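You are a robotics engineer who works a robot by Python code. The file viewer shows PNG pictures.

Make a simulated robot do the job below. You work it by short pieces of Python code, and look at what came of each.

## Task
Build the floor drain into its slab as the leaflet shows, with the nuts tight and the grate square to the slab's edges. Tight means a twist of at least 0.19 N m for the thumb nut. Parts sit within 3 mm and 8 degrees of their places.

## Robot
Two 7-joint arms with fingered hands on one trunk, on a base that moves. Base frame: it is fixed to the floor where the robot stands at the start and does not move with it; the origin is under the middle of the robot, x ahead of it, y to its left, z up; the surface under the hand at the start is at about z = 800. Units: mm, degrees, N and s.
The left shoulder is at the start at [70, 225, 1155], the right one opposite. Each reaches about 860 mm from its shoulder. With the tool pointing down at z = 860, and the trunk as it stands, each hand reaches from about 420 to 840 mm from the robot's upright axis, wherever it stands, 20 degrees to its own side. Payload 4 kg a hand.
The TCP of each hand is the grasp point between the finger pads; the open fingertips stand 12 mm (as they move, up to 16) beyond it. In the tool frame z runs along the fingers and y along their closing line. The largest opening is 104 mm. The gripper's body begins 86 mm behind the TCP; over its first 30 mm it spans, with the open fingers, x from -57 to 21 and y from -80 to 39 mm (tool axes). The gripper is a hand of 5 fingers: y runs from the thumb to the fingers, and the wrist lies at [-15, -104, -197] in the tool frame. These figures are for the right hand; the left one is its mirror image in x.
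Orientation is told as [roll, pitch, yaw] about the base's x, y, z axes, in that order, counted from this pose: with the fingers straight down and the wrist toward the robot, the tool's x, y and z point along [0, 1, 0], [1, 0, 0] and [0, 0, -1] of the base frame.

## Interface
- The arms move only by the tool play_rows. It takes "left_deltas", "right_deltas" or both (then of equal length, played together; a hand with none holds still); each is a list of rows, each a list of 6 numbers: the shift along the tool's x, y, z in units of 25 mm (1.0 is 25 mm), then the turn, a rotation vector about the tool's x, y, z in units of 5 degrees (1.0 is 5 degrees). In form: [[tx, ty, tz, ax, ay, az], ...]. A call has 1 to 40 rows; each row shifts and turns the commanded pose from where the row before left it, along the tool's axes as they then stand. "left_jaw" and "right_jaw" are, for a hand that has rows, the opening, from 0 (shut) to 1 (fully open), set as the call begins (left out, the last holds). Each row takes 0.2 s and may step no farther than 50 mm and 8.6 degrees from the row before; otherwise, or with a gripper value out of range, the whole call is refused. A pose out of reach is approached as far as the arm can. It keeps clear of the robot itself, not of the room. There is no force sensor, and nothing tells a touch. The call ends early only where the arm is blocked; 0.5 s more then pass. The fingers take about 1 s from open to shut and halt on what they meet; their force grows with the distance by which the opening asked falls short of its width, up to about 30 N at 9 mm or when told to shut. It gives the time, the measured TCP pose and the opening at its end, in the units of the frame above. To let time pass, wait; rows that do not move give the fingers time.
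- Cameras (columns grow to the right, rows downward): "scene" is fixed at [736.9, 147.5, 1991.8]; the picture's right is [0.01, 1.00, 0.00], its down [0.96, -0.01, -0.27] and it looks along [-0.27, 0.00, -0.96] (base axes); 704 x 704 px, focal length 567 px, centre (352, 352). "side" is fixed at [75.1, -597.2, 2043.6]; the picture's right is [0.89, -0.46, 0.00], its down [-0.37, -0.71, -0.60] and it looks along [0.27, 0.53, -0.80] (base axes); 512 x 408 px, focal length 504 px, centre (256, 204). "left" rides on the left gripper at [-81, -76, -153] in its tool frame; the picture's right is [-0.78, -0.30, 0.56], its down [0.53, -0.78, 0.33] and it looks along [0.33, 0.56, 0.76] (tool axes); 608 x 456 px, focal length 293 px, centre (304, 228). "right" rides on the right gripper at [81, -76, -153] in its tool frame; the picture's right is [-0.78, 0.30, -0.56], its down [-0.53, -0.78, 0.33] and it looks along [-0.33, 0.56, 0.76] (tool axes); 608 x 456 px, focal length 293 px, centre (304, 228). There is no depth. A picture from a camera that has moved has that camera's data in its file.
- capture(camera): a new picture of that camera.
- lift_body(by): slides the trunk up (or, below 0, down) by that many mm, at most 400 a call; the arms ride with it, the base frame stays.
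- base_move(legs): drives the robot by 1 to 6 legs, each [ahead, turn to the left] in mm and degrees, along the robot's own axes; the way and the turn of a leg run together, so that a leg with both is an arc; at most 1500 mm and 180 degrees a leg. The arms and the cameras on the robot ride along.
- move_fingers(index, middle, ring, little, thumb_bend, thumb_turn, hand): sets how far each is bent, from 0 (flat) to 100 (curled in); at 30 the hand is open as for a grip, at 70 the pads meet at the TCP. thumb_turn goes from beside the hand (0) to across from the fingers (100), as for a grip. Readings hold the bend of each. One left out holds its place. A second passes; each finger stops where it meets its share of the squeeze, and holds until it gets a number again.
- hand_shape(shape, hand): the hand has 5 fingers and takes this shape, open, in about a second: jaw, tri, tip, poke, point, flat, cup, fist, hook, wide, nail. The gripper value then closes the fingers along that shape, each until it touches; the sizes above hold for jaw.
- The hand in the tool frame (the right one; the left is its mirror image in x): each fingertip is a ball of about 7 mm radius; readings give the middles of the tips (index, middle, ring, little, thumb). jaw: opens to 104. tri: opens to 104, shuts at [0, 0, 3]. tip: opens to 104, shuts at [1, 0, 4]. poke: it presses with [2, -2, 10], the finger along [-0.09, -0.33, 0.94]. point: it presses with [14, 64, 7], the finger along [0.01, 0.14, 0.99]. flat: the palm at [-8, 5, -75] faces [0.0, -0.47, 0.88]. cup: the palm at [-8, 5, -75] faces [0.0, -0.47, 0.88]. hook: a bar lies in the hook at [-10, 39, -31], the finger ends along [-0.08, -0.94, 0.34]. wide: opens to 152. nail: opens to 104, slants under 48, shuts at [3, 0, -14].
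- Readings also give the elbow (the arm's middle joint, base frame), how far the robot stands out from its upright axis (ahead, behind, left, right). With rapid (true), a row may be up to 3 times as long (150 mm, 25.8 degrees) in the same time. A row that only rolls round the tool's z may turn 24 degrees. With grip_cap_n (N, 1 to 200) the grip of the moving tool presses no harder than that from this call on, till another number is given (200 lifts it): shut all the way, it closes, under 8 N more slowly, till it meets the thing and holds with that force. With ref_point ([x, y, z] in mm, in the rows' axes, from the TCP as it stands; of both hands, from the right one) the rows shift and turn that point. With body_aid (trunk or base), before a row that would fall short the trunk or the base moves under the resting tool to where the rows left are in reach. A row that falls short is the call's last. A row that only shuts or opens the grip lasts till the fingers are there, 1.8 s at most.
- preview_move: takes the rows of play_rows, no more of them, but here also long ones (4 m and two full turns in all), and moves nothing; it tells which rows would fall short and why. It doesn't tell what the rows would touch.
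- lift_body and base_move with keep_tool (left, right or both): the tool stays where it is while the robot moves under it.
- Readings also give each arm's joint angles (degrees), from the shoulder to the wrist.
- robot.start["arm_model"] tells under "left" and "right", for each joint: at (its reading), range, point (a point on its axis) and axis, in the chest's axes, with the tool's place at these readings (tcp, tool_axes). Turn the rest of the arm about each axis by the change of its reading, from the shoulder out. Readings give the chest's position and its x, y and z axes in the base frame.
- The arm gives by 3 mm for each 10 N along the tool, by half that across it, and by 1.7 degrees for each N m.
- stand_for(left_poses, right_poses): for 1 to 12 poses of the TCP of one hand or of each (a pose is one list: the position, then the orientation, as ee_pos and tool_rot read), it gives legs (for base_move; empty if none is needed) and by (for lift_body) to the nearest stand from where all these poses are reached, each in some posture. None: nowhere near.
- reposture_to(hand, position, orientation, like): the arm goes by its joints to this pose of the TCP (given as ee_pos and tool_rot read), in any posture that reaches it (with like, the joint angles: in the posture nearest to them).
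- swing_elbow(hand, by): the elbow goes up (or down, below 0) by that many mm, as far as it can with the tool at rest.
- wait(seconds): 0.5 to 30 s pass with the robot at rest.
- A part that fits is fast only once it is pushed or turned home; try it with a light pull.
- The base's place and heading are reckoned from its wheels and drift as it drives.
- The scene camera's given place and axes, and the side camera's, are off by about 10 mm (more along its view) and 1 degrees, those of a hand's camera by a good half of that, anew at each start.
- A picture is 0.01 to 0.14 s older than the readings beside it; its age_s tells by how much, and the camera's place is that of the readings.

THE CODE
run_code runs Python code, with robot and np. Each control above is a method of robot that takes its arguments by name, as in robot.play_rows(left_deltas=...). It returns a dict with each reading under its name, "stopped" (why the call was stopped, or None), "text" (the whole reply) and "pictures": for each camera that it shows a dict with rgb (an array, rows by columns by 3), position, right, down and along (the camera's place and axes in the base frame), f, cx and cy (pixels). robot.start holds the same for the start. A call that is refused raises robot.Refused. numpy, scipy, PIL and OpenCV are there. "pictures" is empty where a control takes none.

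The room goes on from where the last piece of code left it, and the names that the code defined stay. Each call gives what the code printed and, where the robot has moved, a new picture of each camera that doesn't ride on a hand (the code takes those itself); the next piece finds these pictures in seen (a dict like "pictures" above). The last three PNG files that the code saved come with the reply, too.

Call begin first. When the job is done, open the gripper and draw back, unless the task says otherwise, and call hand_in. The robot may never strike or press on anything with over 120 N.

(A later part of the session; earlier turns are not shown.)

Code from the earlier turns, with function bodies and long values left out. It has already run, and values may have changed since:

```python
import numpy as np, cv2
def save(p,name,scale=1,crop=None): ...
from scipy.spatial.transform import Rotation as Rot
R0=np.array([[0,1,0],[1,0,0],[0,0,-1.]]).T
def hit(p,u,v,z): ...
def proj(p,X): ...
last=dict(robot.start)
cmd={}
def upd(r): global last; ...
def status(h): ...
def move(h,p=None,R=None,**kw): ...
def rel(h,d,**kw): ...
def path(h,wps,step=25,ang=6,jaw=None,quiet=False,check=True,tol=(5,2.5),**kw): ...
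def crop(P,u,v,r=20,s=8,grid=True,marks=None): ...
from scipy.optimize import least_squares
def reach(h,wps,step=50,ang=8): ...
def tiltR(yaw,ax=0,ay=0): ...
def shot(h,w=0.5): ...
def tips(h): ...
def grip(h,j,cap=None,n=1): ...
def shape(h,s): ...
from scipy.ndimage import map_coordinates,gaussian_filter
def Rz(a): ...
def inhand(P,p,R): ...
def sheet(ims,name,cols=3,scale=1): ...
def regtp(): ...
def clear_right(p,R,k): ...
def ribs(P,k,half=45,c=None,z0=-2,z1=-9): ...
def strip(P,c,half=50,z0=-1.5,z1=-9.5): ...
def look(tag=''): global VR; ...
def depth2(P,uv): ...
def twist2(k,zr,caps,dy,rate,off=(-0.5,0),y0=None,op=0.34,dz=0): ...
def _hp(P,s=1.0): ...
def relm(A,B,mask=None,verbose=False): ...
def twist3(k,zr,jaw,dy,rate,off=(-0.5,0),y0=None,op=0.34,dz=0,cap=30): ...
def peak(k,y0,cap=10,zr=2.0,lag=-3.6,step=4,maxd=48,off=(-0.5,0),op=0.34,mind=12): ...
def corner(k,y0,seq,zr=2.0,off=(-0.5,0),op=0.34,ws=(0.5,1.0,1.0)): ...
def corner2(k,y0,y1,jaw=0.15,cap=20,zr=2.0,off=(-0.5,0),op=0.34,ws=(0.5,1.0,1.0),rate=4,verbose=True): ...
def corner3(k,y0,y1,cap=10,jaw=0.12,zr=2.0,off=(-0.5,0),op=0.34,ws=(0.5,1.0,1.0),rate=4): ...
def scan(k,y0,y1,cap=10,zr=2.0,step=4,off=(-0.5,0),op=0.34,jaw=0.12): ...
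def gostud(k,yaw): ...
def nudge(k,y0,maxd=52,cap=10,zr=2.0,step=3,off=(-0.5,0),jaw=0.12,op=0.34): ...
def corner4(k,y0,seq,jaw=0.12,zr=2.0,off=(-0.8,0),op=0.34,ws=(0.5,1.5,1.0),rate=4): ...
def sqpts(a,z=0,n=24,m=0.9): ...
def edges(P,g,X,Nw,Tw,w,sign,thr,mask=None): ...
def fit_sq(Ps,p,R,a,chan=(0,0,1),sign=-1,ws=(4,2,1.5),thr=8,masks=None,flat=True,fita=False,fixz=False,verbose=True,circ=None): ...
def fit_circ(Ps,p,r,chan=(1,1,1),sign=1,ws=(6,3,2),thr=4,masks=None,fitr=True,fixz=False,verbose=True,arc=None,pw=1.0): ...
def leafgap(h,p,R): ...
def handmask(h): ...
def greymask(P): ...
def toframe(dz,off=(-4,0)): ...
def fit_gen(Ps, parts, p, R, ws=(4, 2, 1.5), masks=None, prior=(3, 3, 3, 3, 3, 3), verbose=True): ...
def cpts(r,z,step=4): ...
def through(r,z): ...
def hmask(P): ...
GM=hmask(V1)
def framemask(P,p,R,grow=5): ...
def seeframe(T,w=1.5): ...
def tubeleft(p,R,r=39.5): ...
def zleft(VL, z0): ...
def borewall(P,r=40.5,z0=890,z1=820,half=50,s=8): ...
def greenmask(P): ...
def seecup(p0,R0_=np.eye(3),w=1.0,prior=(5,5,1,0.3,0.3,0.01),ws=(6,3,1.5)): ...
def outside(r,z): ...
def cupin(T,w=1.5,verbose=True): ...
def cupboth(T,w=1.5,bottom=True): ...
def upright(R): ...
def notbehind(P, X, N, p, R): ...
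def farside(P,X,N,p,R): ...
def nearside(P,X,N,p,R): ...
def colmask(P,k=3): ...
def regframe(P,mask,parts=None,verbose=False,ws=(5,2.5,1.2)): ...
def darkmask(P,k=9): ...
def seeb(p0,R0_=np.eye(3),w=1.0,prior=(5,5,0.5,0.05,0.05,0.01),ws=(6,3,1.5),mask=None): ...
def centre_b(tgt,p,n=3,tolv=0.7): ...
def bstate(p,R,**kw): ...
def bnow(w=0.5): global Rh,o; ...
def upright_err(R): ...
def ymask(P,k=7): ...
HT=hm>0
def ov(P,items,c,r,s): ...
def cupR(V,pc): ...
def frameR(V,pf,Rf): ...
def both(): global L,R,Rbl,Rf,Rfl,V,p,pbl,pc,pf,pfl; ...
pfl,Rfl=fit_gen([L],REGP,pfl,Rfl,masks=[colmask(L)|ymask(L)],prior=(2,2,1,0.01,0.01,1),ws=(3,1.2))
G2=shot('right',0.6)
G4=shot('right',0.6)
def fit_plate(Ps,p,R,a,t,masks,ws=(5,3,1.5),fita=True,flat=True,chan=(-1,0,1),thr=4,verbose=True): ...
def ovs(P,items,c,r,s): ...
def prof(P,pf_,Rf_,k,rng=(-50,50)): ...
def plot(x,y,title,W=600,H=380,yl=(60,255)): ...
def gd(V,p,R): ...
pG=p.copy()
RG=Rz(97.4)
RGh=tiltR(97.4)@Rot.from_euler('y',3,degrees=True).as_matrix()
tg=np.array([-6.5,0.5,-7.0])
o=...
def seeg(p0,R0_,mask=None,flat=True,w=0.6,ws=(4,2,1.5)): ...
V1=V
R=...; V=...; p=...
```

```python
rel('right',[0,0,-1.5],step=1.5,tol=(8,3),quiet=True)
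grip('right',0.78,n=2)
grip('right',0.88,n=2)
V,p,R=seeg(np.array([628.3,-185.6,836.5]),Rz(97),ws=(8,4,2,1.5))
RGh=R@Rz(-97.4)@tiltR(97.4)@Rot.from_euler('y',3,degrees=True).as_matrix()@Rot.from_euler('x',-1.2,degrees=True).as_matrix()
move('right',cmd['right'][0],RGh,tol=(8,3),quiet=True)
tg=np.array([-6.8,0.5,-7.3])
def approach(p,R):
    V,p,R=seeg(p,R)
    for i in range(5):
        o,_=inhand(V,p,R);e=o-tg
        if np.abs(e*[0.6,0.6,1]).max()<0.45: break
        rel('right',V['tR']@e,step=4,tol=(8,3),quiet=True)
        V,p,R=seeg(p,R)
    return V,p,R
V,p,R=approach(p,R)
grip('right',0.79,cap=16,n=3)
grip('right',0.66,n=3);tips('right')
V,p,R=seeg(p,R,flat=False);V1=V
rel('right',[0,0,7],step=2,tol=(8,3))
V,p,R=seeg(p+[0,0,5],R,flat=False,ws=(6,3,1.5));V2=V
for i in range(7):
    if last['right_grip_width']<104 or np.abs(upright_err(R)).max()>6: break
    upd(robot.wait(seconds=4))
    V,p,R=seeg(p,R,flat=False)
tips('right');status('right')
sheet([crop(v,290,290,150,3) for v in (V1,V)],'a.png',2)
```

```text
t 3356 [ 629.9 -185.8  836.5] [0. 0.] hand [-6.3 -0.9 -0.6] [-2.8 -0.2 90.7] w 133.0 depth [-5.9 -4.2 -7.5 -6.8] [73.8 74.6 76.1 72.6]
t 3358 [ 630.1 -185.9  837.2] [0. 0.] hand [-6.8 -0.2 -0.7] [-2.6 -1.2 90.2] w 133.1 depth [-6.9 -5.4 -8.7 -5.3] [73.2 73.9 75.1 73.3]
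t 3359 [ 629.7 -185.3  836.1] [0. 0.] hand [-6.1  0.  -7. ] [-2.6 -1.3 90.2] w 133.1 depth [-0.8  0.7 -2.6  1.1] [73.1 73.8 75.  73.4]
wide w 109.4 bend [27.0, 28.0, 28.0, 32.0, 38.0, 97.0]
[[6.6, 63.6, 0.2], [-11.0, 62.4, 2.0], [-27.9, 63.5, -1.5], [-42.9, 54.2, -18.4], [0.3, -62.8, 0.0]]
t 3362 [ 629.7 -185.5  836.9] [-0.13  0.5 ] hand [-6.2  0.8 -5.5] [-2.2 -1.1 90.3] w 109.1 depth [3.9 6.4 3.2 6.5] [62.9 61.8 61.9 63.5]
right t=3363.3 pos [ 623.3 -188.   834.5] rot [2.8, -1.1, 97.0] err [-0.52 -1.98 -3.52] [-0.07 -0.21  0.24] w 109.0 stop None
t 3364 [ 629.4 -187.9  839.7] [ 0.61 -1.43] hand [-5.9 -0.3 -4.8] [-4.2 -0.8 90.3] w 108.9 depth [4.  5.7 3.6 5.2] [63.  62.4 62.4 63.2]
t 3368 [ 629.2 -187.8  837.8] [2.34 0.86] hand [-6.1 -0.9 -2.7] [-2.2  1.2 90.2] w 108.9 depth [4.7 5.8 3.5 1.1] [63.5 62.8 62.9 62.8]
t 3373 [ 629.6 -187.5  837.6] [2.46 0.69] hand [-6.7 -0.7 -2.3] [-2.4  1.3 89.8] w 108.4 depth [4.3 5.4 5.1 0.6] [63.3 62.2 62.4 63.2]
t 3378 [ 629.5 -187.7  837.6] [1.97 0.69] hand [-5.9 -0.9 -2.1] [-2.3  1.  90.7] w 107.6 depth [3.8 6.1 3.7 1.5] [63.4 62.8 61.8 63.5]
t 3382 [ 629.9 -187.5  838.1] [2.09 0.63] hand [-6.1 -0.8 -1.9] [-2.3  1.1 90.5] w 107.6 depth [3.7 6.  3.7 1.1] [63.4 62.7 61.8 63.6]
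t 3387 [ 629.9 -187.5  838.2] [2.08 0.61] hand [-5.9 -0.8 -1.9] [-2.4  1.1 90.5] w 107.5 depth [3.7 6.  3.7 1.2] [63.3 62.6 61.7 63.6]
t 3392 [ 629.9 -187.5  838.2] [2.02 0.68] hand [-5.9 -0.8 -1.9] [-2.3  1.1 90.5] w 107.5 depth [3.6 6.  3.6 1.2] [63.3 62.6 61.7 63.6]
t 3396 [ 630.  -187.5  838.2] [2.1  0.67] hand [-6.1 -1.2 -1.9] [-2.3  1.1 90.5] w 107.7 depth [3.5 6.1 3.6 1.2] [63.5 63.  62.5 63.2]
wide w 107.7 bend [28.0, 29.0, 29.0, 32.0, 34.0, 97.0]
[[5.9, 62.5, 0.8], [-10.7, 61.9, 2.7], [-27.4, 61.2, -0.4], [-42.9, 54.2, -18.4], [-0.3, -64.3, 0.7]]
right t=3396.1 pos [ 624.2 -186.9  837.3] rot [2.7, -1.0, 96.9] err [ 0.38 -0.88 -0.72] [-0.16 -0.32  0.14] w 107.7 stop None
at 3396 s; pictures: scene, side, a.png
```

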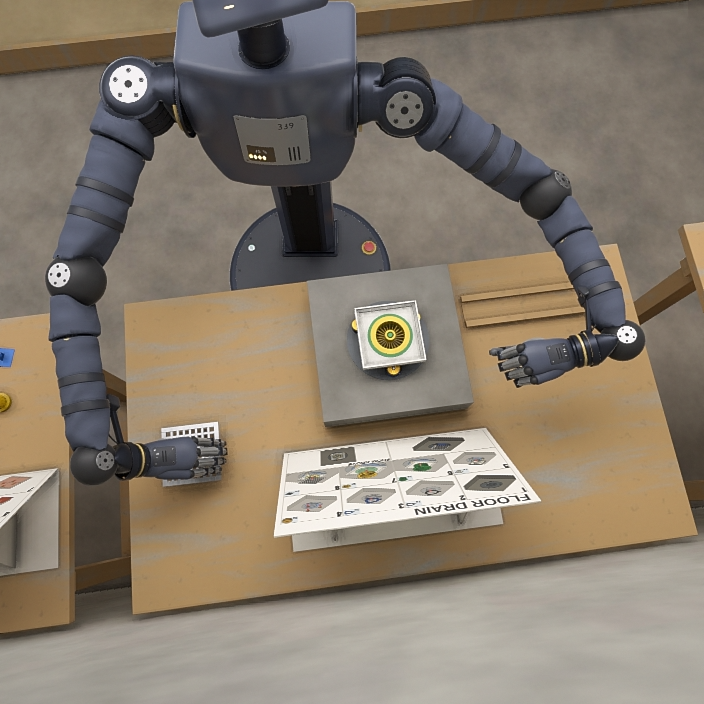

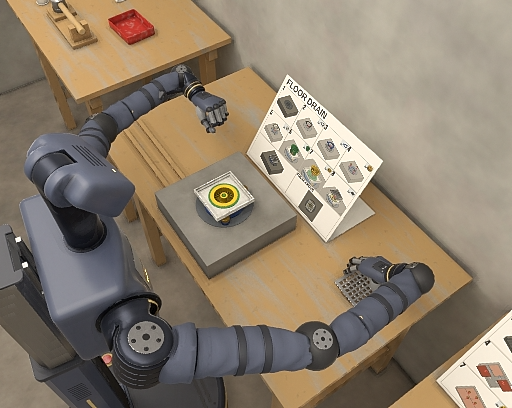

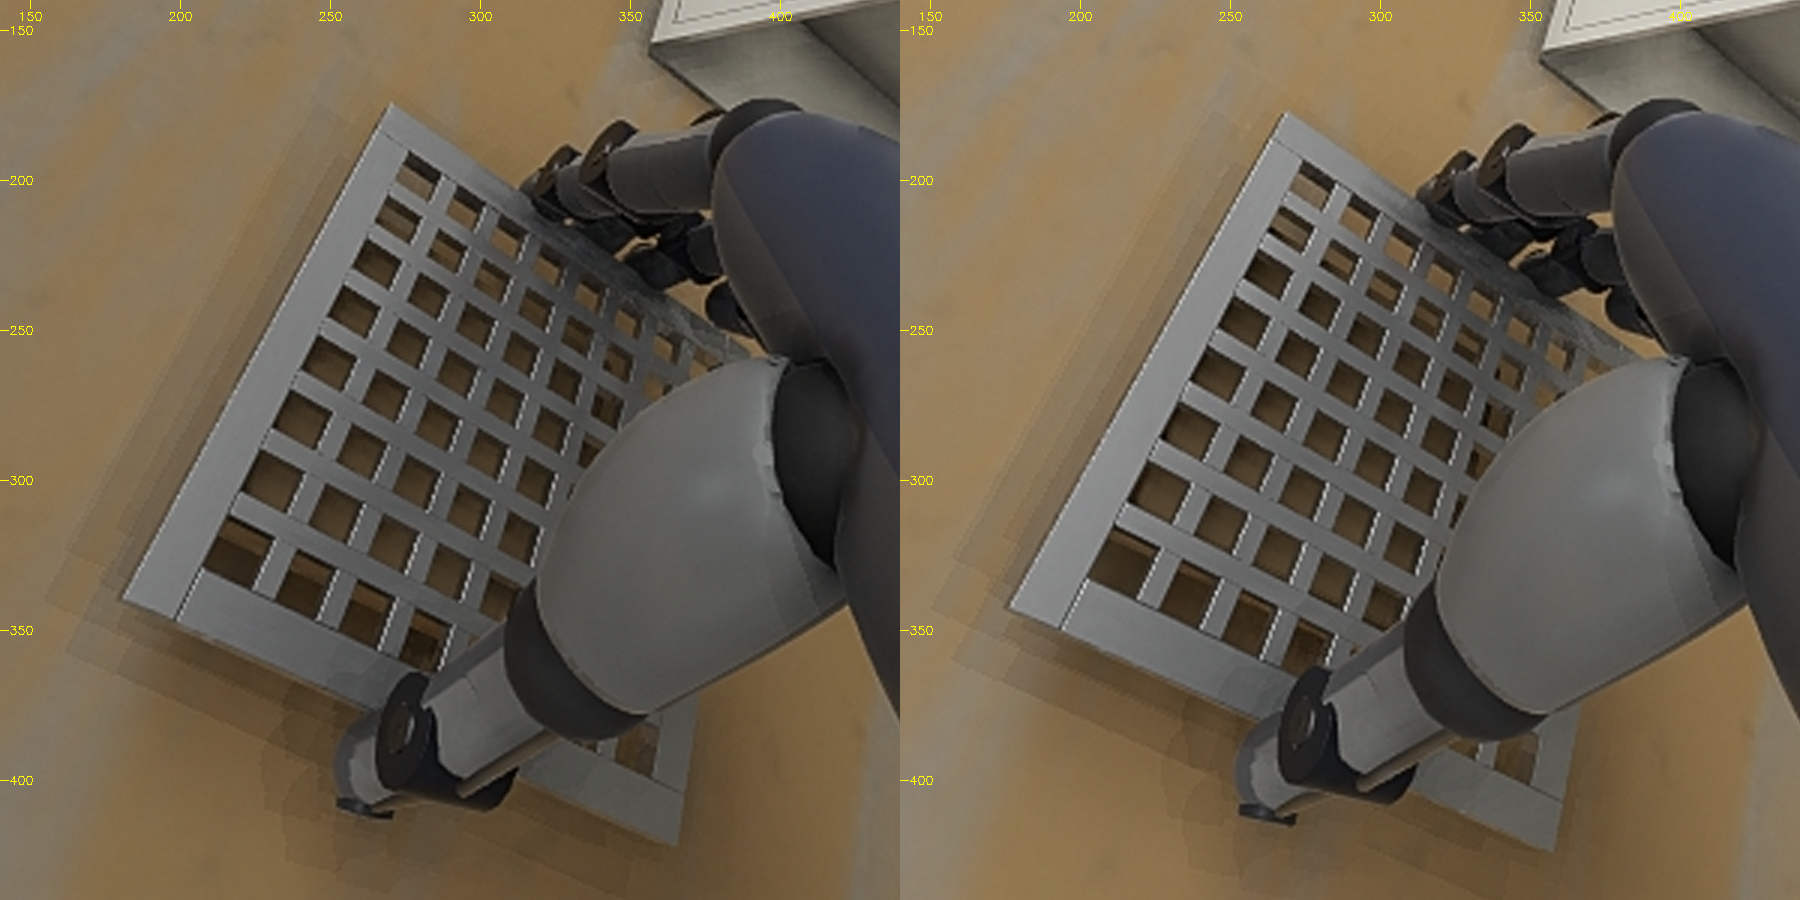

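```python
rel('right',[0,0,5],step=2,tol=(8,3))
V,p,R=seeg(p+[0,0,3],R,flat=False,ws=(6,3,1.5));V2=V
for i in range(6):
    if last['right_grip_width']<104 or np.abs(upright_err(R)).max()>6: break
    upd(robot.wait(seconds=4))
    V,p,R=seeg(p,R,flat=False)
tips('right');status('right')
sheet([crop(v,290,290,150,3) for v in (V2,V)],'a.png',2)
```

```text
right t=3397.2 pos [ 624.3 -186.8  845.2] rot [2.4, -0.9, 96.9] err [ 0.48 -0.78  2.18] [-0.22 -0.63  0.14] w 86.8 stop None
t 3398 [ 458.6 1336.3  885.5] [20.87 -2.56] hand [ -19.4 1532.3  -14.9] [-6.6 20.3 92.3] w 86.3 depth [-489.4 -487.2 -486.7 -521.9] [1397.7 1396.1 1388.2 1487.9]
wide w 86.3 bend [38.0, 37.0, 33.0, 41.0, 37.0, 99.0]
[[6.3, 48.9, 4.7], [-11.3, 49.8, 4.3], [-27.9, 56.1, 0.3], [-43.1, 47.2, -14.2], [-1.5, -47.9, 4.1]]
right t=3397.8 pos [ 624.  -186.6  844.7] rot [2.4, -1.0, 96.9] err [ 0.18 -0.58  1.68] [-0.13 -0.62  0.14] w 86.3 stop None
at 3398 s; pictures: scene, side, a.png
```

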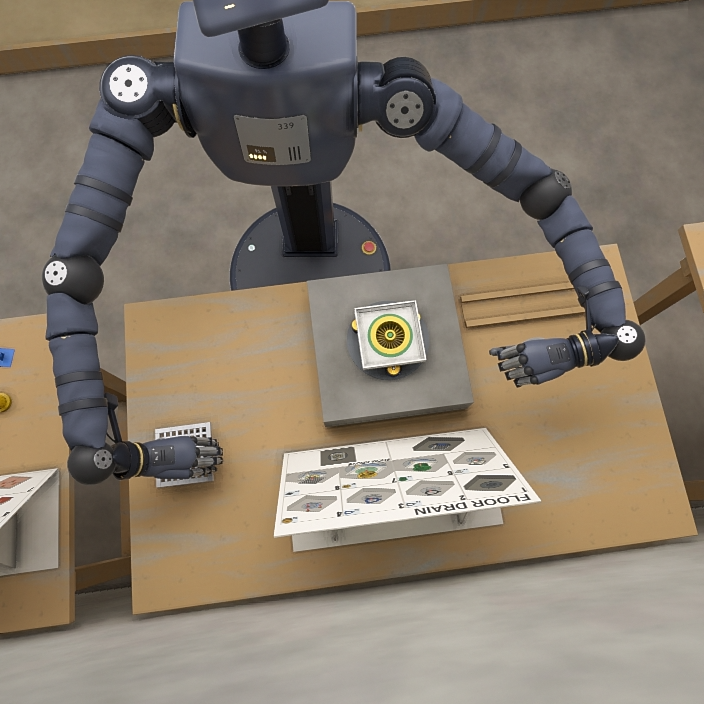

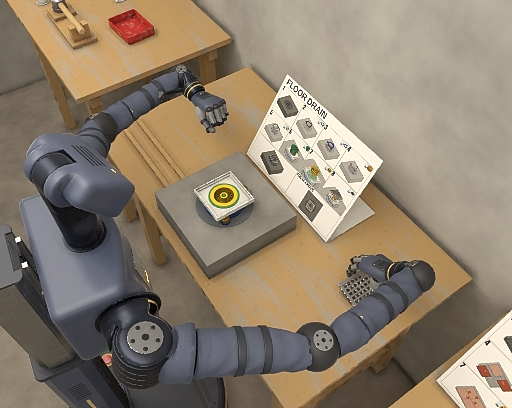

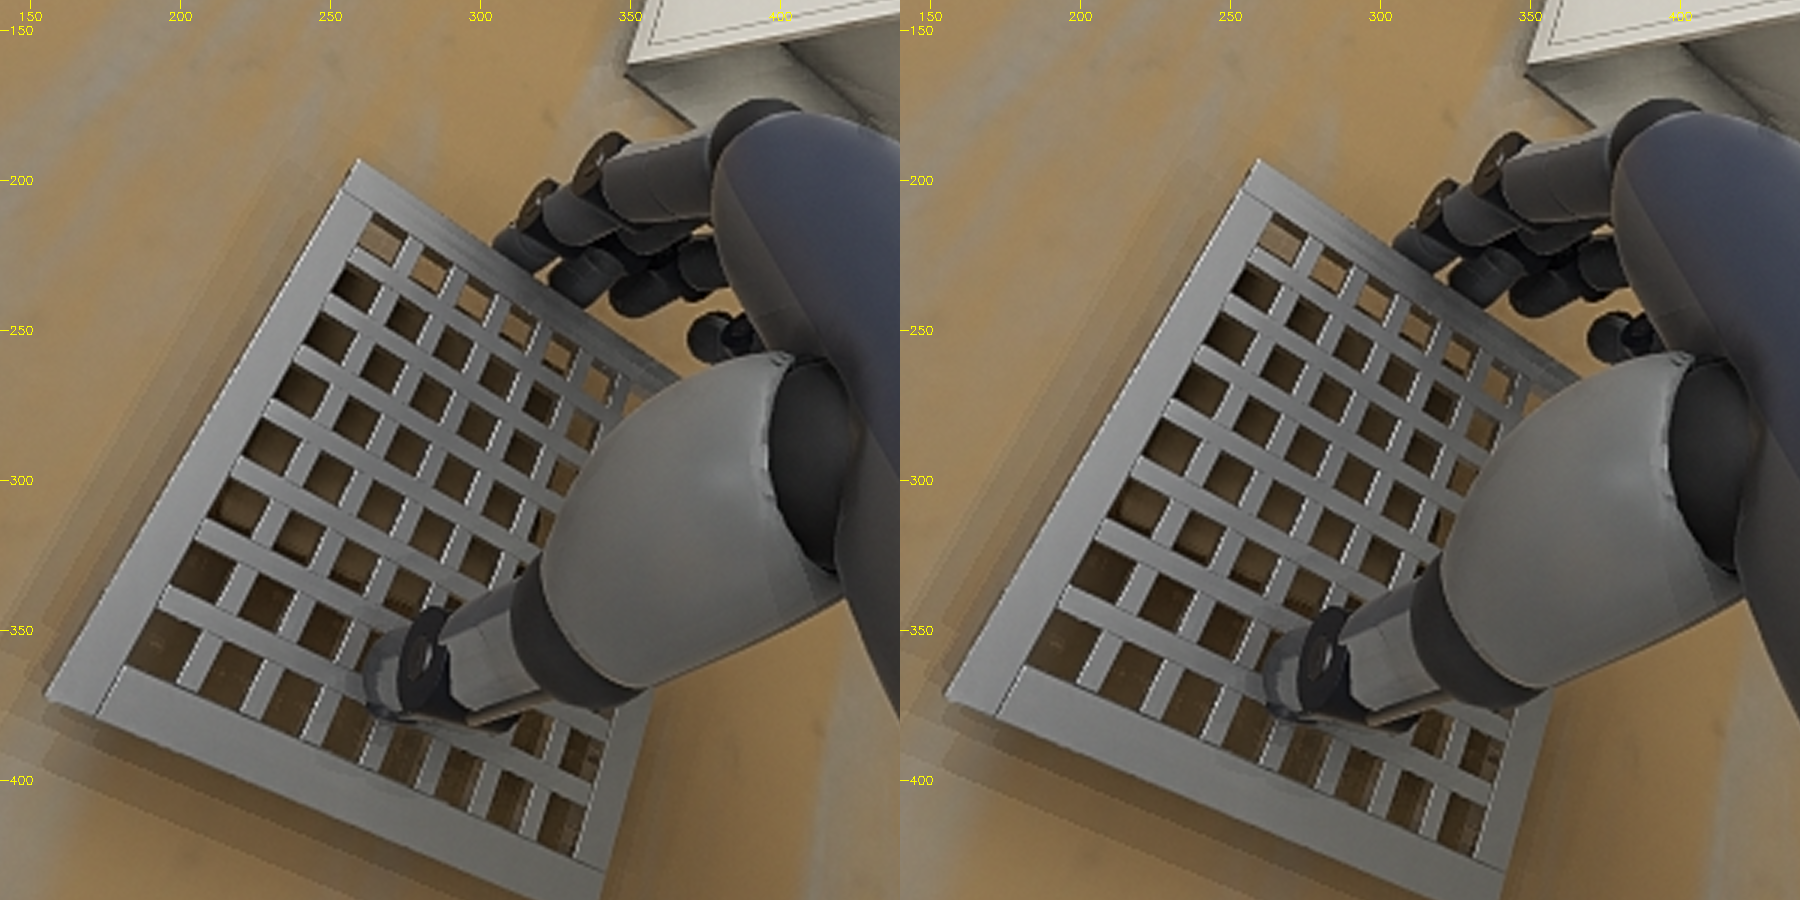

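```python
upd(robot.move_fingers(index=28,middle=28,ring=27,hand='right'))
rel('right',[0,0,20],step=5,tol=(8,3))
shape('right','wide');grip('right',0.9,cap=12,n=2)
rel('right',[0,-15,35],step=10,tol=(8,3))
V,p,R=seeg(np.array([631,-202,836.5]),Rz(97),ws=(8,4,2,1.5))
save(ovs(V,[(p,R,57.8,0),(np.array([615.7,-187.5,0]),Rz(7.4),42,830.5)],p,150,4),'a.png')
print(hit(G4,90,264.5,800),hit(G4,178,302.5,800))
```

```text
right t=3400.0 pos [ 623.  -187.2  861.8] rot [2.6, -1.2, 96.9] err [-0.82 -1.18 -1.22] [ 0.05 -0.4   0.14] w 91.4 stop None
right t=3403.7 pos [ 623.7 -201.2  896.5] rot [2.6, -1.2, 97.0] err [-0.12 -0.18 -1.52] [ 0.05 -0.4   0.24] w 136.1 stop None
t 3404 [ 631.3 -200.7  836.9] [-0.  0.] hand [-10.4  -1.9  59.5] [-2.7 -1.2 90.6] w 136.1 depth [-70.  -66.7 -69.3 -66.4] [75.5 76.6 75.9 75.7]
[ 579.82 -156.74  800.  ] [ 589.6  -225.12  800.  ]
at 3404 s; pictures: scene, side, a.png
```

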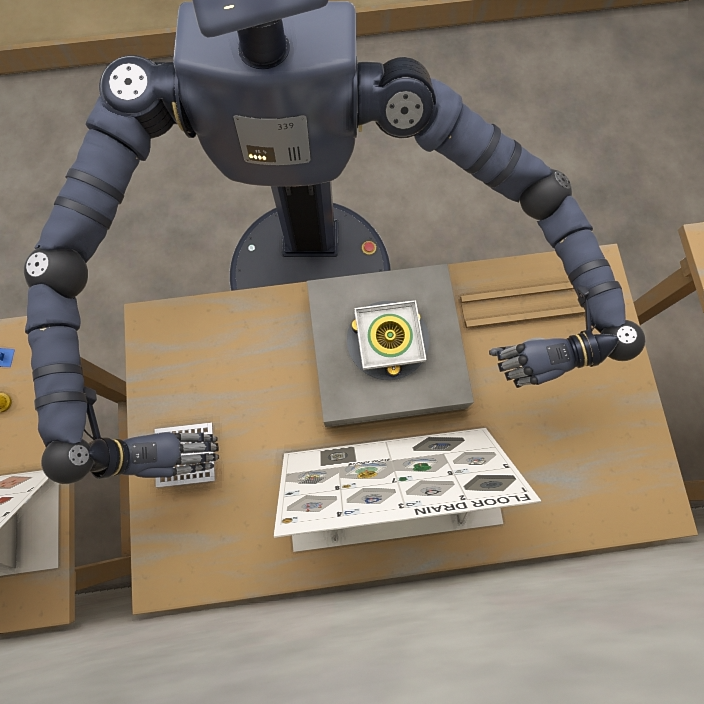

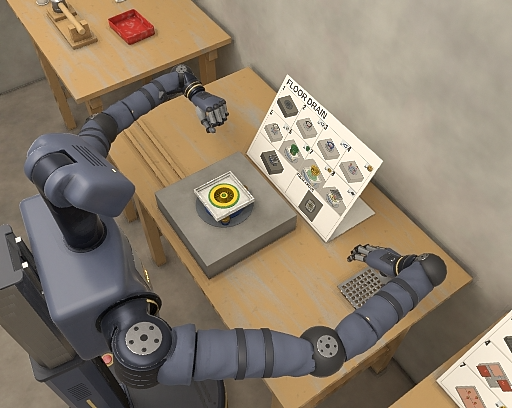

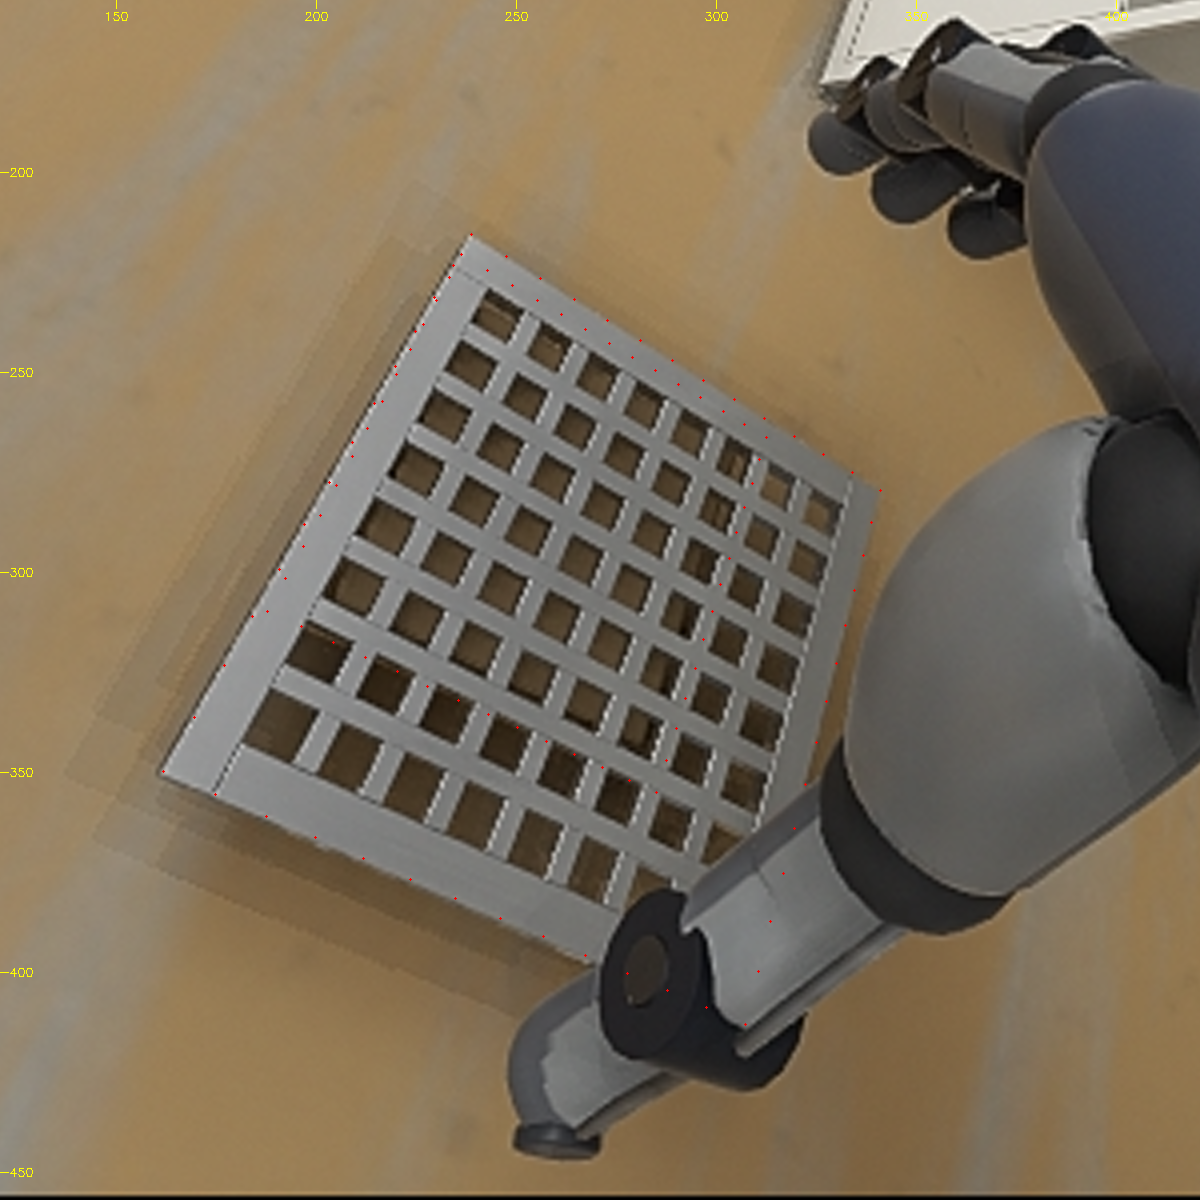

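```python
def mkR(R,ax,ay): return R@Rz(-97.4)@tiltR(97.4)@Rot.from_euler('y',ay,degrees=True).as_matrix()@Rot.from_euler('x',ax,degrees=True).as_matrix()
RGh=mkR(R,-3,3);tg=np.array([-6.8,0.5,-9.8])
move('right',p-RGh@tg+[0,0,18],RGh,step=10,tol=(8,3),quiet=True)
V,p,R=approach(p,R)
grip('right',0.79,cap=7,n=3)
grip('right',0.715,n=4);tips('right')
V,p,R=seeg(p,R,flat=False);V1=V
rel('right',[0,0,6],step=2,tol=(8,3))
V,p,R=seeg(p+[0,0,4],R,flat=False,ws=(6,3,1.5));V2=V
if last['right_grip_width']>104 and p[2]>838:
    d=np.array([619-p[0],-186-p[1],3]);rel('right',d,step=5,tol=(8,3))
    V,p,R=seeg(p+d,R,flat=False,ws=(6,3,1.5))
    for i in range(7):
        o,Rh=inhand(V,p,R);dep=-((np.array(last['right_fingertips'])[[0,1,2,4]]-o)@Rh)[:,2]
        if last['right_grip_width']<104 or np.abs(upright_err(R)).max()>7 or dep.min()<1.5: break
        upd(robot.wait(seconds=4))
        V,p,R=seeg(p,R,flat=False)
tips('right');status('right')
sheet([crop(v,290,290,150,3) for v in (V1,V)],'a.png',2)
```

```text
t 3406 [ 631.  -199.9  836.4] [0. 0.] hand [-7.7  0.5  7. ] [-3.1 -2.9 90.2] w 136.1 depth [-19.7 -16.3 -18.8 -11.6] [73.8 74.9 74.  77.3]
t 3408 [ 631.1 -200.3  836.7] [0. 0.] hand [-6.8 -0.6 -9.7] [-3.1 -2.9 90.3] w 136.1 depth [-3.   0.4 -2.1  5.1] [75.7 76.8 75.9 75.4]
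t 3410 [ 630.1 -200.6  836.6] [0. 0.] hand [-6.8  1.1 -8.8] [-3.1 -2.9 90.2] w 136.1 depth [-3.9 -0.5 -3.   4.2] [74.  75.1 74.2 77.1]
t 3411 [ 630.8 -200.3  836.9] [0. 0.] hand [ -7.4   0.8 -10.1] [-3.1 -2.9 90.3] w 136.1 depth [-2.6  0.8 -1.7  5.6] [74.3 75.4 74.5 76.8]
wide w 112.8 bend [27.0, 28.0, 27.0, 31.0, 38.0, 97.0]
[[5.7, 65.1, -0.6], [-10.7, 63.6, 0.9], [-28.1, 64.2, -2.2], [-43.1, 56.2, -18.9], [0.8, -64.4, -1.5]]
t 3414 [ 629.8 -200.3  836. ] [-0.05  0.45] hand [-7.2  1.4 -9.5] [-2.7 -2.7 90.5] w 112.8 depth [ 5.2  7.5  5.2 10.8] [64.  62.7 63.3 65.4]
right t=3415.5 pos [ 623.  -201.3  831.2] rot [3.1, -2.9, 96.6] err [-0.89 -0.13 -2.32] [-0.11  0.08  0.38] w 114.9 stop None
t 3416 [ 630.6 -200.3  840.5] [-0.06 -1.42] hand [-7.1  1.4 -9.4] [-4.5 -3.1 90.2] w 113.3 depth [ 3.7  8.7  5.4 11.6] [63.4 63.4 63.2 63.7]
right t=3417.2 pos [ 612.3 -186.8  833.5] rot [3.1, -3.2, 96.4] err [ 0.    0.06 -3.02] [0.19 0.12 0.18] w 114.5 stop None
t 3418 [ 619.5 -186.   843.1] [ 0.35 -0.84] hand [-7.   1.5 -9.6] [-4.  -2.9 90.4] w 114.5 depth [ 4.2  8.1  5.6 11.7] [63.3 63.3 63.2 63.8]
t 3422 [ 619.5 -186.2  843.1] [ 0.24 -0.33] hand [-6.9  1.2 -9.6] [-3.5 -3.  90.8] w 114.6 depth [ 4.2  7.4  5.5 10.8] [63.5 62.2 63.2 64.2]
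t 3427 [ 619.5 -186.1  843.2] [ 0.39 -0.32] hand [-6.9  1.2 -9.6] [-3.5 -2.8 90.5] w 115.1 depth [ 4.5  7.6  5.7 10.7] [63.5 62.2 63.1 64.2]
t 3432 [ 619.6 -186.1  843.2] [0.43 0.15] hand [-7.   1.3 -9.6] [-3.  -2.7 90.6] w 116.2 depth [ 4.7  7.9  5.7 10.7] [63.4 62.8 63.  64.3]
t 3436 [ 619.6 -186.   843.1] [0.74 0.16] hand [-7.   1.3 -9.6] [-3.  -2.4 90.4] w 116.3 depth [ 5.1  8.2  6.2 10.3] [63.5 62.7 63.2 64.4]
t 3441 [ 619.3 -186.1  843.1] [ 0.54 -1.14] hand [-6.7  1.3 -9.6] [-4.3 -2.8 90.4] w 115.2 depth [ 4.5  7.9  5.7 10.5] [63.6 62.8 62.9 64.3]
t 3445 [ 619.8 -185.9  843.1] [ 0.61 -0.72] hand [-7.2  1.4 -9.6] [-3.9 -2.6 90.4] w 115.5 depth [ 4.1  8.   5.7 11.4] [63.6 62.6 62.5 64. ]
t 3450 [ 619.6 -186.   843.3] [ 0.31 -0.68] hand [-7.   1.4 -9.7] [-3.8 -2.9 90.4] w 115.4 depth [ 4.   7.8  5.5 11.9] [63.7 62.7 62.6 63.9]
wide w 115.4 bend [27.0, 28.0, 27.0, 31.0, 38.0, 97.0]
[[6.3, 64.8, -1.6], [-10.8, 63.6, 1.1], [-27.3, 63.5, -2.3], [-43.1, 56.2, -18.9], [-0.2, -63.0, -0.7]]
right t=3450.0 pos [ 612.4 -187.1  833.3] rot [3.1, -3.1, 96.3] err [ 0.1  -0.24 -3.22] [0.09 0.11 0.08] w 115.4 stop None
at 3450 s; pictures: scene, side, a.png
```

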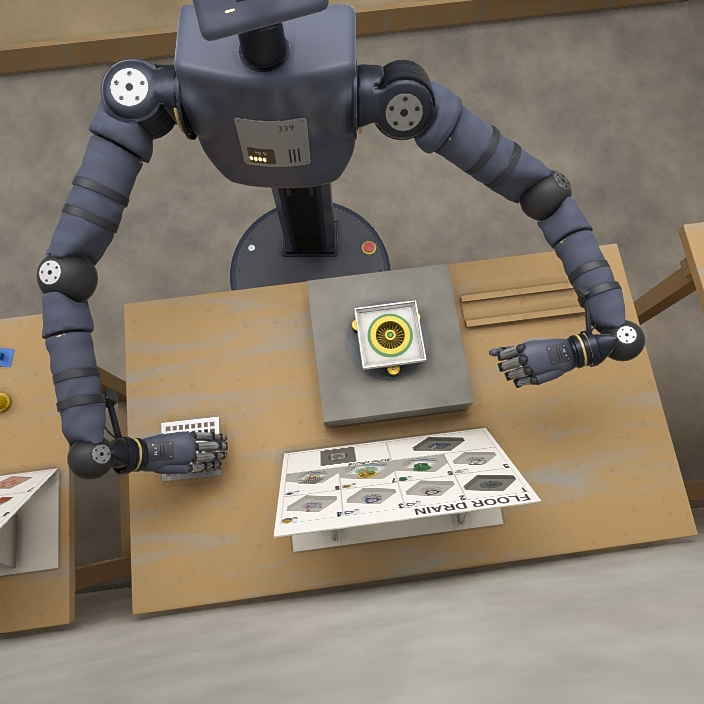

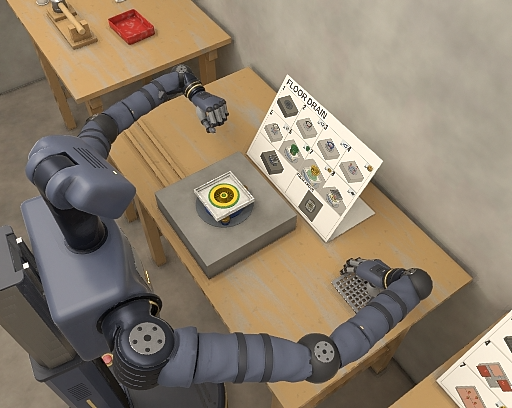

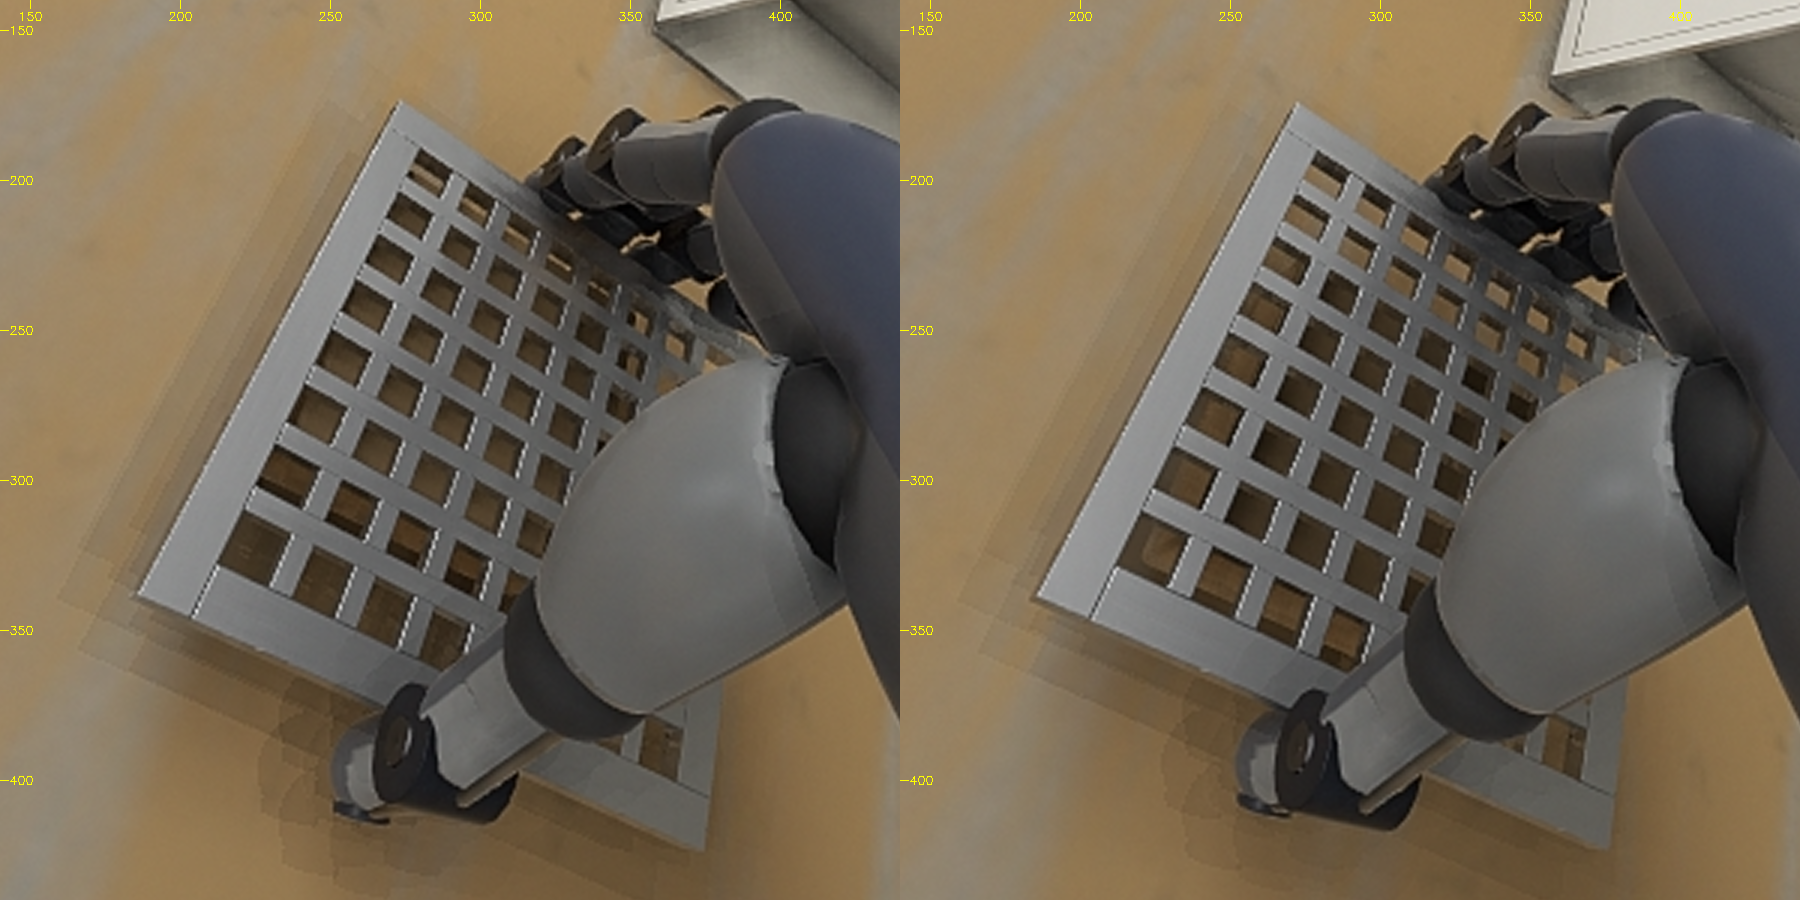

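```python
def rect(P,p,R,half=66,s=7):
    g=np.arange(-half,half,1/s)+0.5/s;X=p+g[None,:,None]*R[:,0]+g[:,None,None]*R[:,1]
    m=proj(P,X.reshape(-1,3)).reshape(len(g),len(g),2).astype(np.float32)-0.5
    return g,cv2.remap(np.asarray(P['rgb']).astype(np.uint8),m[...,0],m[...,1],cv2.INTER_CUBIC)
Vg,pg,Rg=V,p,R;og,Rhg=inhand(V,p,R)
p2,R2,_,_=fit_plate([G2],np.array([615.75,-187.5,836.5]),Rz(97.4),57.8,6,[HT],fita=False)
g,a2=rect(G2,p2,R2);g,a1=rect(Vg,pg,Rg)
save(np.hstack([a2,a1]),'a.png')
br=(a2[...,2].astype(float)-a2[...,0]);
for ax in (0,1):
    pr=br[70:-70].mean(0) if ax==0 else br[:,70:-70].mean(1)
    d=np.gradient(gaussian_filter(pr,2));
    from scipy.signal import find_peaks
    print(g[find_peaks(-d,height=0.6)[0]].round(1));print(g[find_peaks(d,height=0.6)[0]].round(1))
print(R2.T@(G2['position']-p2),Rg.T@(Vg['position']-pg))
```

```text
plate [ 615.47 -186.89  837.49] [ 0.    0.   97.41] a 57.80 t 6.00 n [92] med 0.24 [0. 0. 0.]
[-48.9 -34.9 -22.4  -9.9   2.5  14.9  27.2  39.8  57.9]
[-57.9 -39.8 -27.4 -14.9  -2.4  10.1  22.5  34.9  48.5]
[-33.4 -20.9  -8.6   3.8  16.2  28.5  40.9  58.6]
[-57.5 -39.2 -26.6 -14.1  -1.6  10.9  23.4  35.9  49.5]
[ 36.19  93.35 208.51] [-86.51  77.37 147.37]
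at 3450 s; pictures: a.png
```

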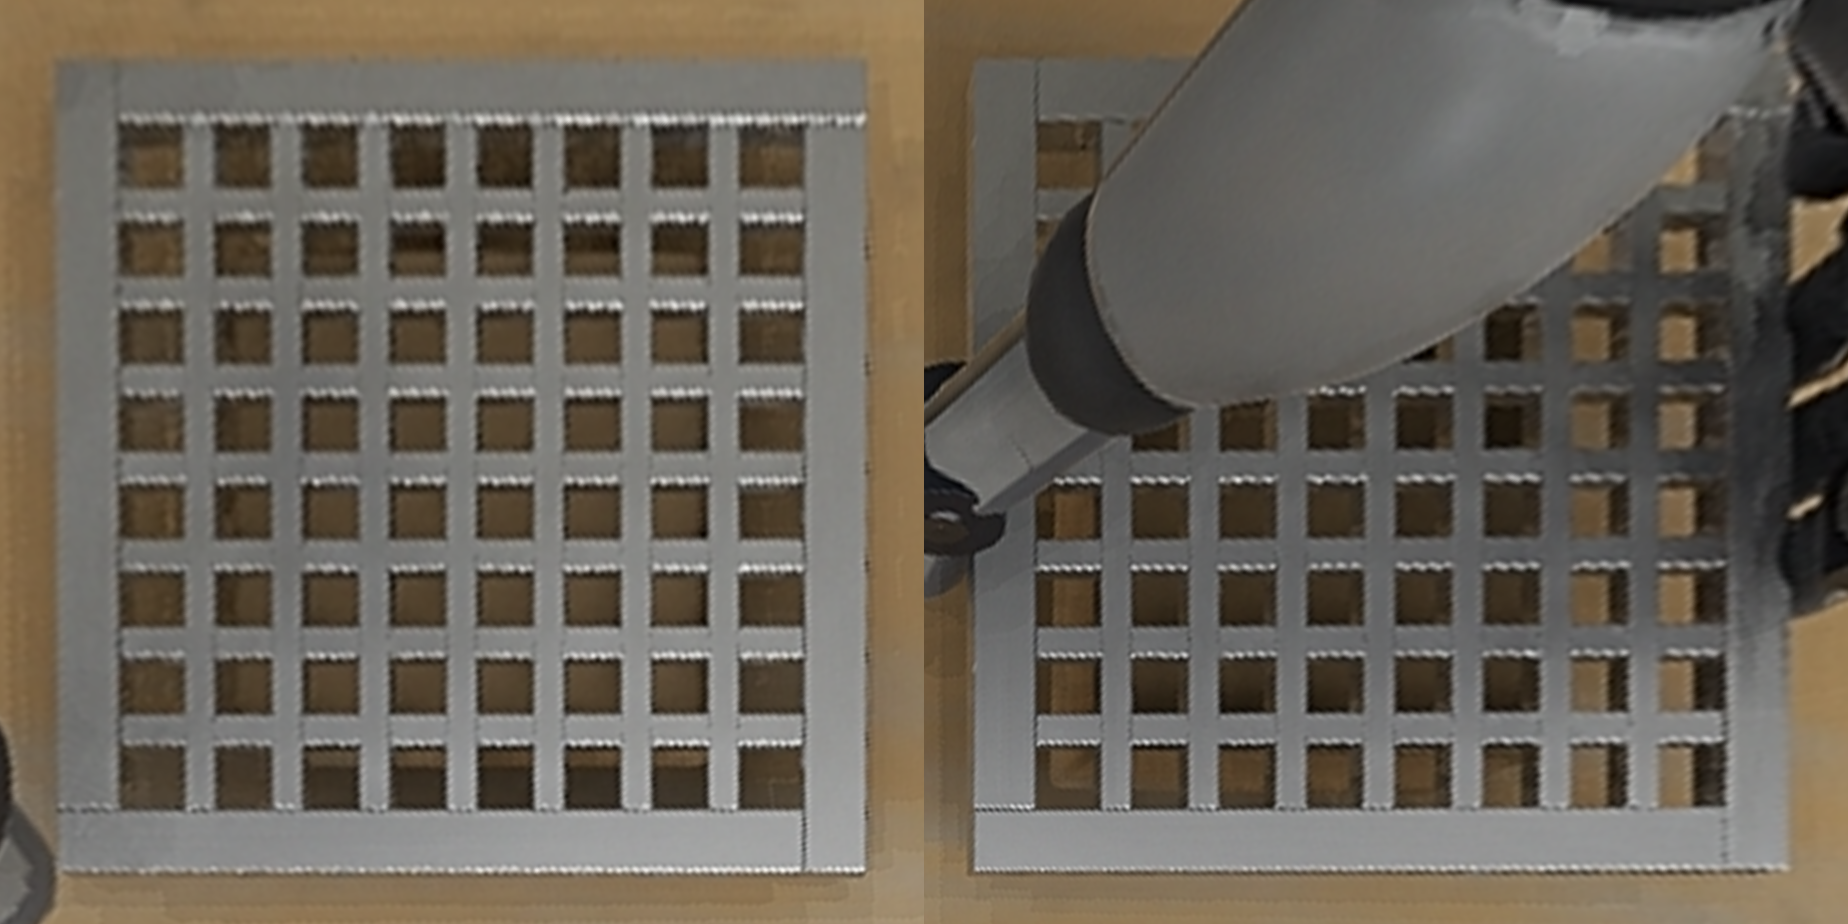

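```python
def gridpts():
    P=[];N=[];T=[];pt=12.46;hw=2.3
    lo=np.r_[-48.8,np.arange(-3,4)*pt+hw];hi=np.r_[np.arange(-3,4)*pt-hw,48.8]
    for k in range(4):
        u=np.array([np.cos(k*np.pi/2),np.sin(k*np.pi/2),0]);t=np.array([-u[1],u[0],0])
        for a in list(lo)+[57.8]:   # edge whose outward normal (from metal to air) is +u
            for s in (lo+hi)/2:
                for ds in (-1.8,1.8): P.append(a*u+(s+ds)*t);N.append(u);T.append(t)
    return np.array(P),np.array(N),np.array(T)
GQ,GN,GT=gridpts()
def fit_grid(P,p,R,mask,ws=(2.5,1.5,1.2),prior=(3,3,3,3,3,3),verbose=False):
    img=np.asarray(P['rgb']).astype(float);p0=np.array(p,float);R0_=np.array(R);x=np.zeros(6)
    pose=lambda x:(p0+x[:3],Rot.from_rotvec(np.radians(x[3:6])).as_matrix()@R0_)
    for w in ws:
        p,R=pose(x);X=p+GQ@R.T;Nw=GN@R.T
        m=proj(P,X);tt=proj(P,X+GT@R.T)-m;n=np.stack([tt[:,1],-tt[:,0]],1);n/=np.linalg.norm(n,axis=1)[:,None]
        ok=np.einsum('ij,ij->i',Nw,P['position']-X)<0
        mi=np.clip(m.astype(int),0,[607,455]);ok&=~mask[mi[:,1],mi[:,0]]
        ss=np.arange(-w,w+.01,.25);Z=m[:,None]+ss[None,:,None]*n[:,None]
        d=np.sqrt(sum(np.gradient(gaussian_filter(map_coordinates(img[...,c],[Z[...,1]-.5,Z[...,0]-.5],order=1,mode='nearest'),(0,1.5)),.25,axis=1)**2 for c in range(3)))
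        j=d.argmax(1);ok&=(j>0)&(j<len(ss)-1)&(d.max(1)>10)
        e=(m+ss[j][:,None]*n)[ok];nn=n[ok];Q=GQ[ok]
        def res(x):
            p,R=pose(x);return np.concatenate([np.einsum('ij,ij->i',proj(P,p+Q@R.T)-e,nn),x/np.array(prior)*0.6])
        s=least_squares(res,x,loss='soft_l1',f_scale=0.3);x=s.x
    p,R=pose(x)
    if verbose: print('grid',p,Rot.from_matrix(R).as_euler('xyz',degrees=True),len(Q),round(float(np.median(np.abs(s.fun))),2))
    return p,R
print(pg,Rot.from_matrix(Rg).as_euler('xyz',degrees=True))
pq,Rq=fit_grid(Vg,pg,Rg,GM,verbose=True)
fit_grid(Vg,pg+[0.8,-0.7,0.5],Rz(0.5)@Rg,GM,verbose=True)
print(p2,Rot.from_matrix(R2).as_euler('xyz',degrees=True));_=fit_grid(G2,p2,R2,HT,verbose=True)
Rt=Rz(97.4)@R.T@cmd['right'][1]
print(reach('right',[(cmd['right'][0]+[0,0,60],None),(np.array([500,-110,945]),Rt),(np.array([410,60,950]),Rt),(np.array([399,209,945]),Rt),(np.array([399,209,925]),Rt)]))
```

```text
[ 619.58 -186.01  843.26] [-0.71 -0.24 96.04]
grid [ 618.82 -187.43  843.87] [-1.22 -0.89 96.01] 169 0.15
grid [ 618.85 -187.37  843.81] [-1.28 -0.91 96.01] 169 0.13
[ 615.47 -186.89  837.49] [ 0.    0.   97.41]
grid [ 614.66 -186.99  837.29] [-0.76  0.15 97.39] 302 0.06
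(True, 'every row is in reach\nright fingertips at the last pose, as now bent (base frame): [[383.0, 272.0, 929.0], [400.0, 273.0, 926.0], [417.0, 276.0, 928.0], [434.0, 269.0, 943.0], [406.0, 146.0, 922.0]]')
at 3450 s; pictures: scene, side
```

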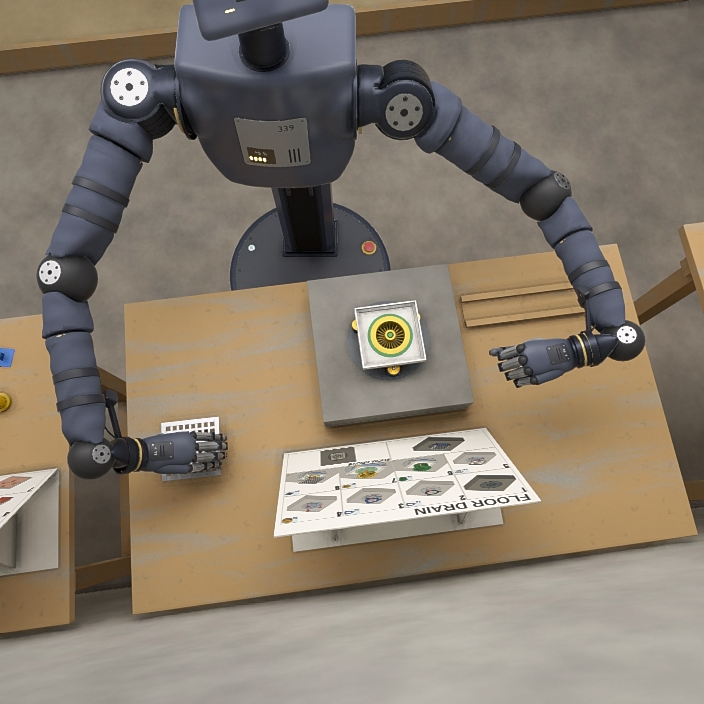

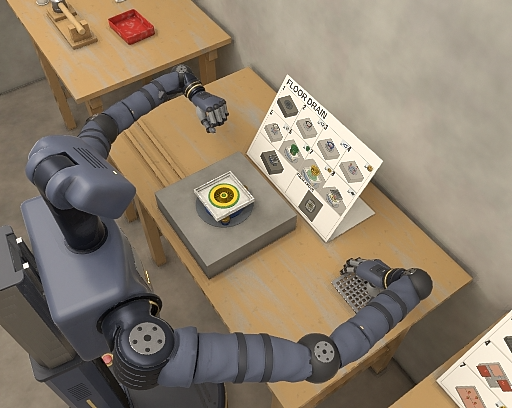

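```python
GQ=GQ*1.003
def gnow(w=0.5,ws=(2.5,1.5,1.2)):
    global og,Rhg
    V=shot('right',w);p,R=fit_grid(V,V['tp']+V['tR']@og,V['tR']@Rhg,GM,ws=ws);og,Rhg=inhand(V,p,R)
    X=(np.array(last['right_fingertips'])[[0,1,2,4]]-og)@Rhg
    print('t %.0f'%last['time_s'],'grate',p.round(2),upright_err(R),'yaw %.2f'%np.degrees(np.arctan2(R[1,0],R[0,0])),'hand',og.round(1),'w',last['right_grip_width'],'depth',(-X[:,2]).round(1));return V,p,R
og,Rhg=inhand(Vg,pq,Rq)
V,p,R=gnow()
Rt=Rz(97.4)@R.T@cmd['right'][1]
rel('right',[0,0,15],step=5,tol=(8,3),quiet=True)
V,p,R=gnow()
assert og[2]<-8
pe=np.array([405.4,210,950])-Rt@og+[0,0,2]
path('right',[(cmd['right'][0]+[-10,5,45],None),(np.array([510,-110,942]),Rt),(np.array([420,50,945]),Rt),(pe,Rt)],step=16,tol=(8,3))
V,p,R=gnow();L=shot('left',0.5)
u2,v2=proj(L,pfl[None])[0]
sheet([crop(V,280,290,160,3),crop(L,u2,v2-10,96,5)],'b.png',2)
```

```text
t 3450 grate [ 619.01 -187.18  843.48] [ 0.98 -1.12] yaw 96.00 hand [ -6.3   0.3 -10. ] w 115.4 depth [ 4.8  8.8  6.6 11.4]
t 3453 grate [ 618.03 -186.81  861.98] [ 1.01 -1.22] yaw 96.04 hand [ -6.3   0.2 -10. ] w 115.4 depth [ 4.8  8.8  6.7 11.3]
right t=3460.1 pos [396.7 207.  940.4] rot [4.2, -2.3, 97.8] err [-1.78 -2.19 -2.13] [ 0.16 -0.01  0.22] w 114.8 stop None
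t 3461 grate [401.85 208.27 949.7 ] [ 0.38 -0.78] yaw 97.56 hand [-6.5  0.3 -9.2] w 114.8 depth [ 4.1  8.3  6.2 10.2]
at 3461 s; pictures: scene, side, b.png
```

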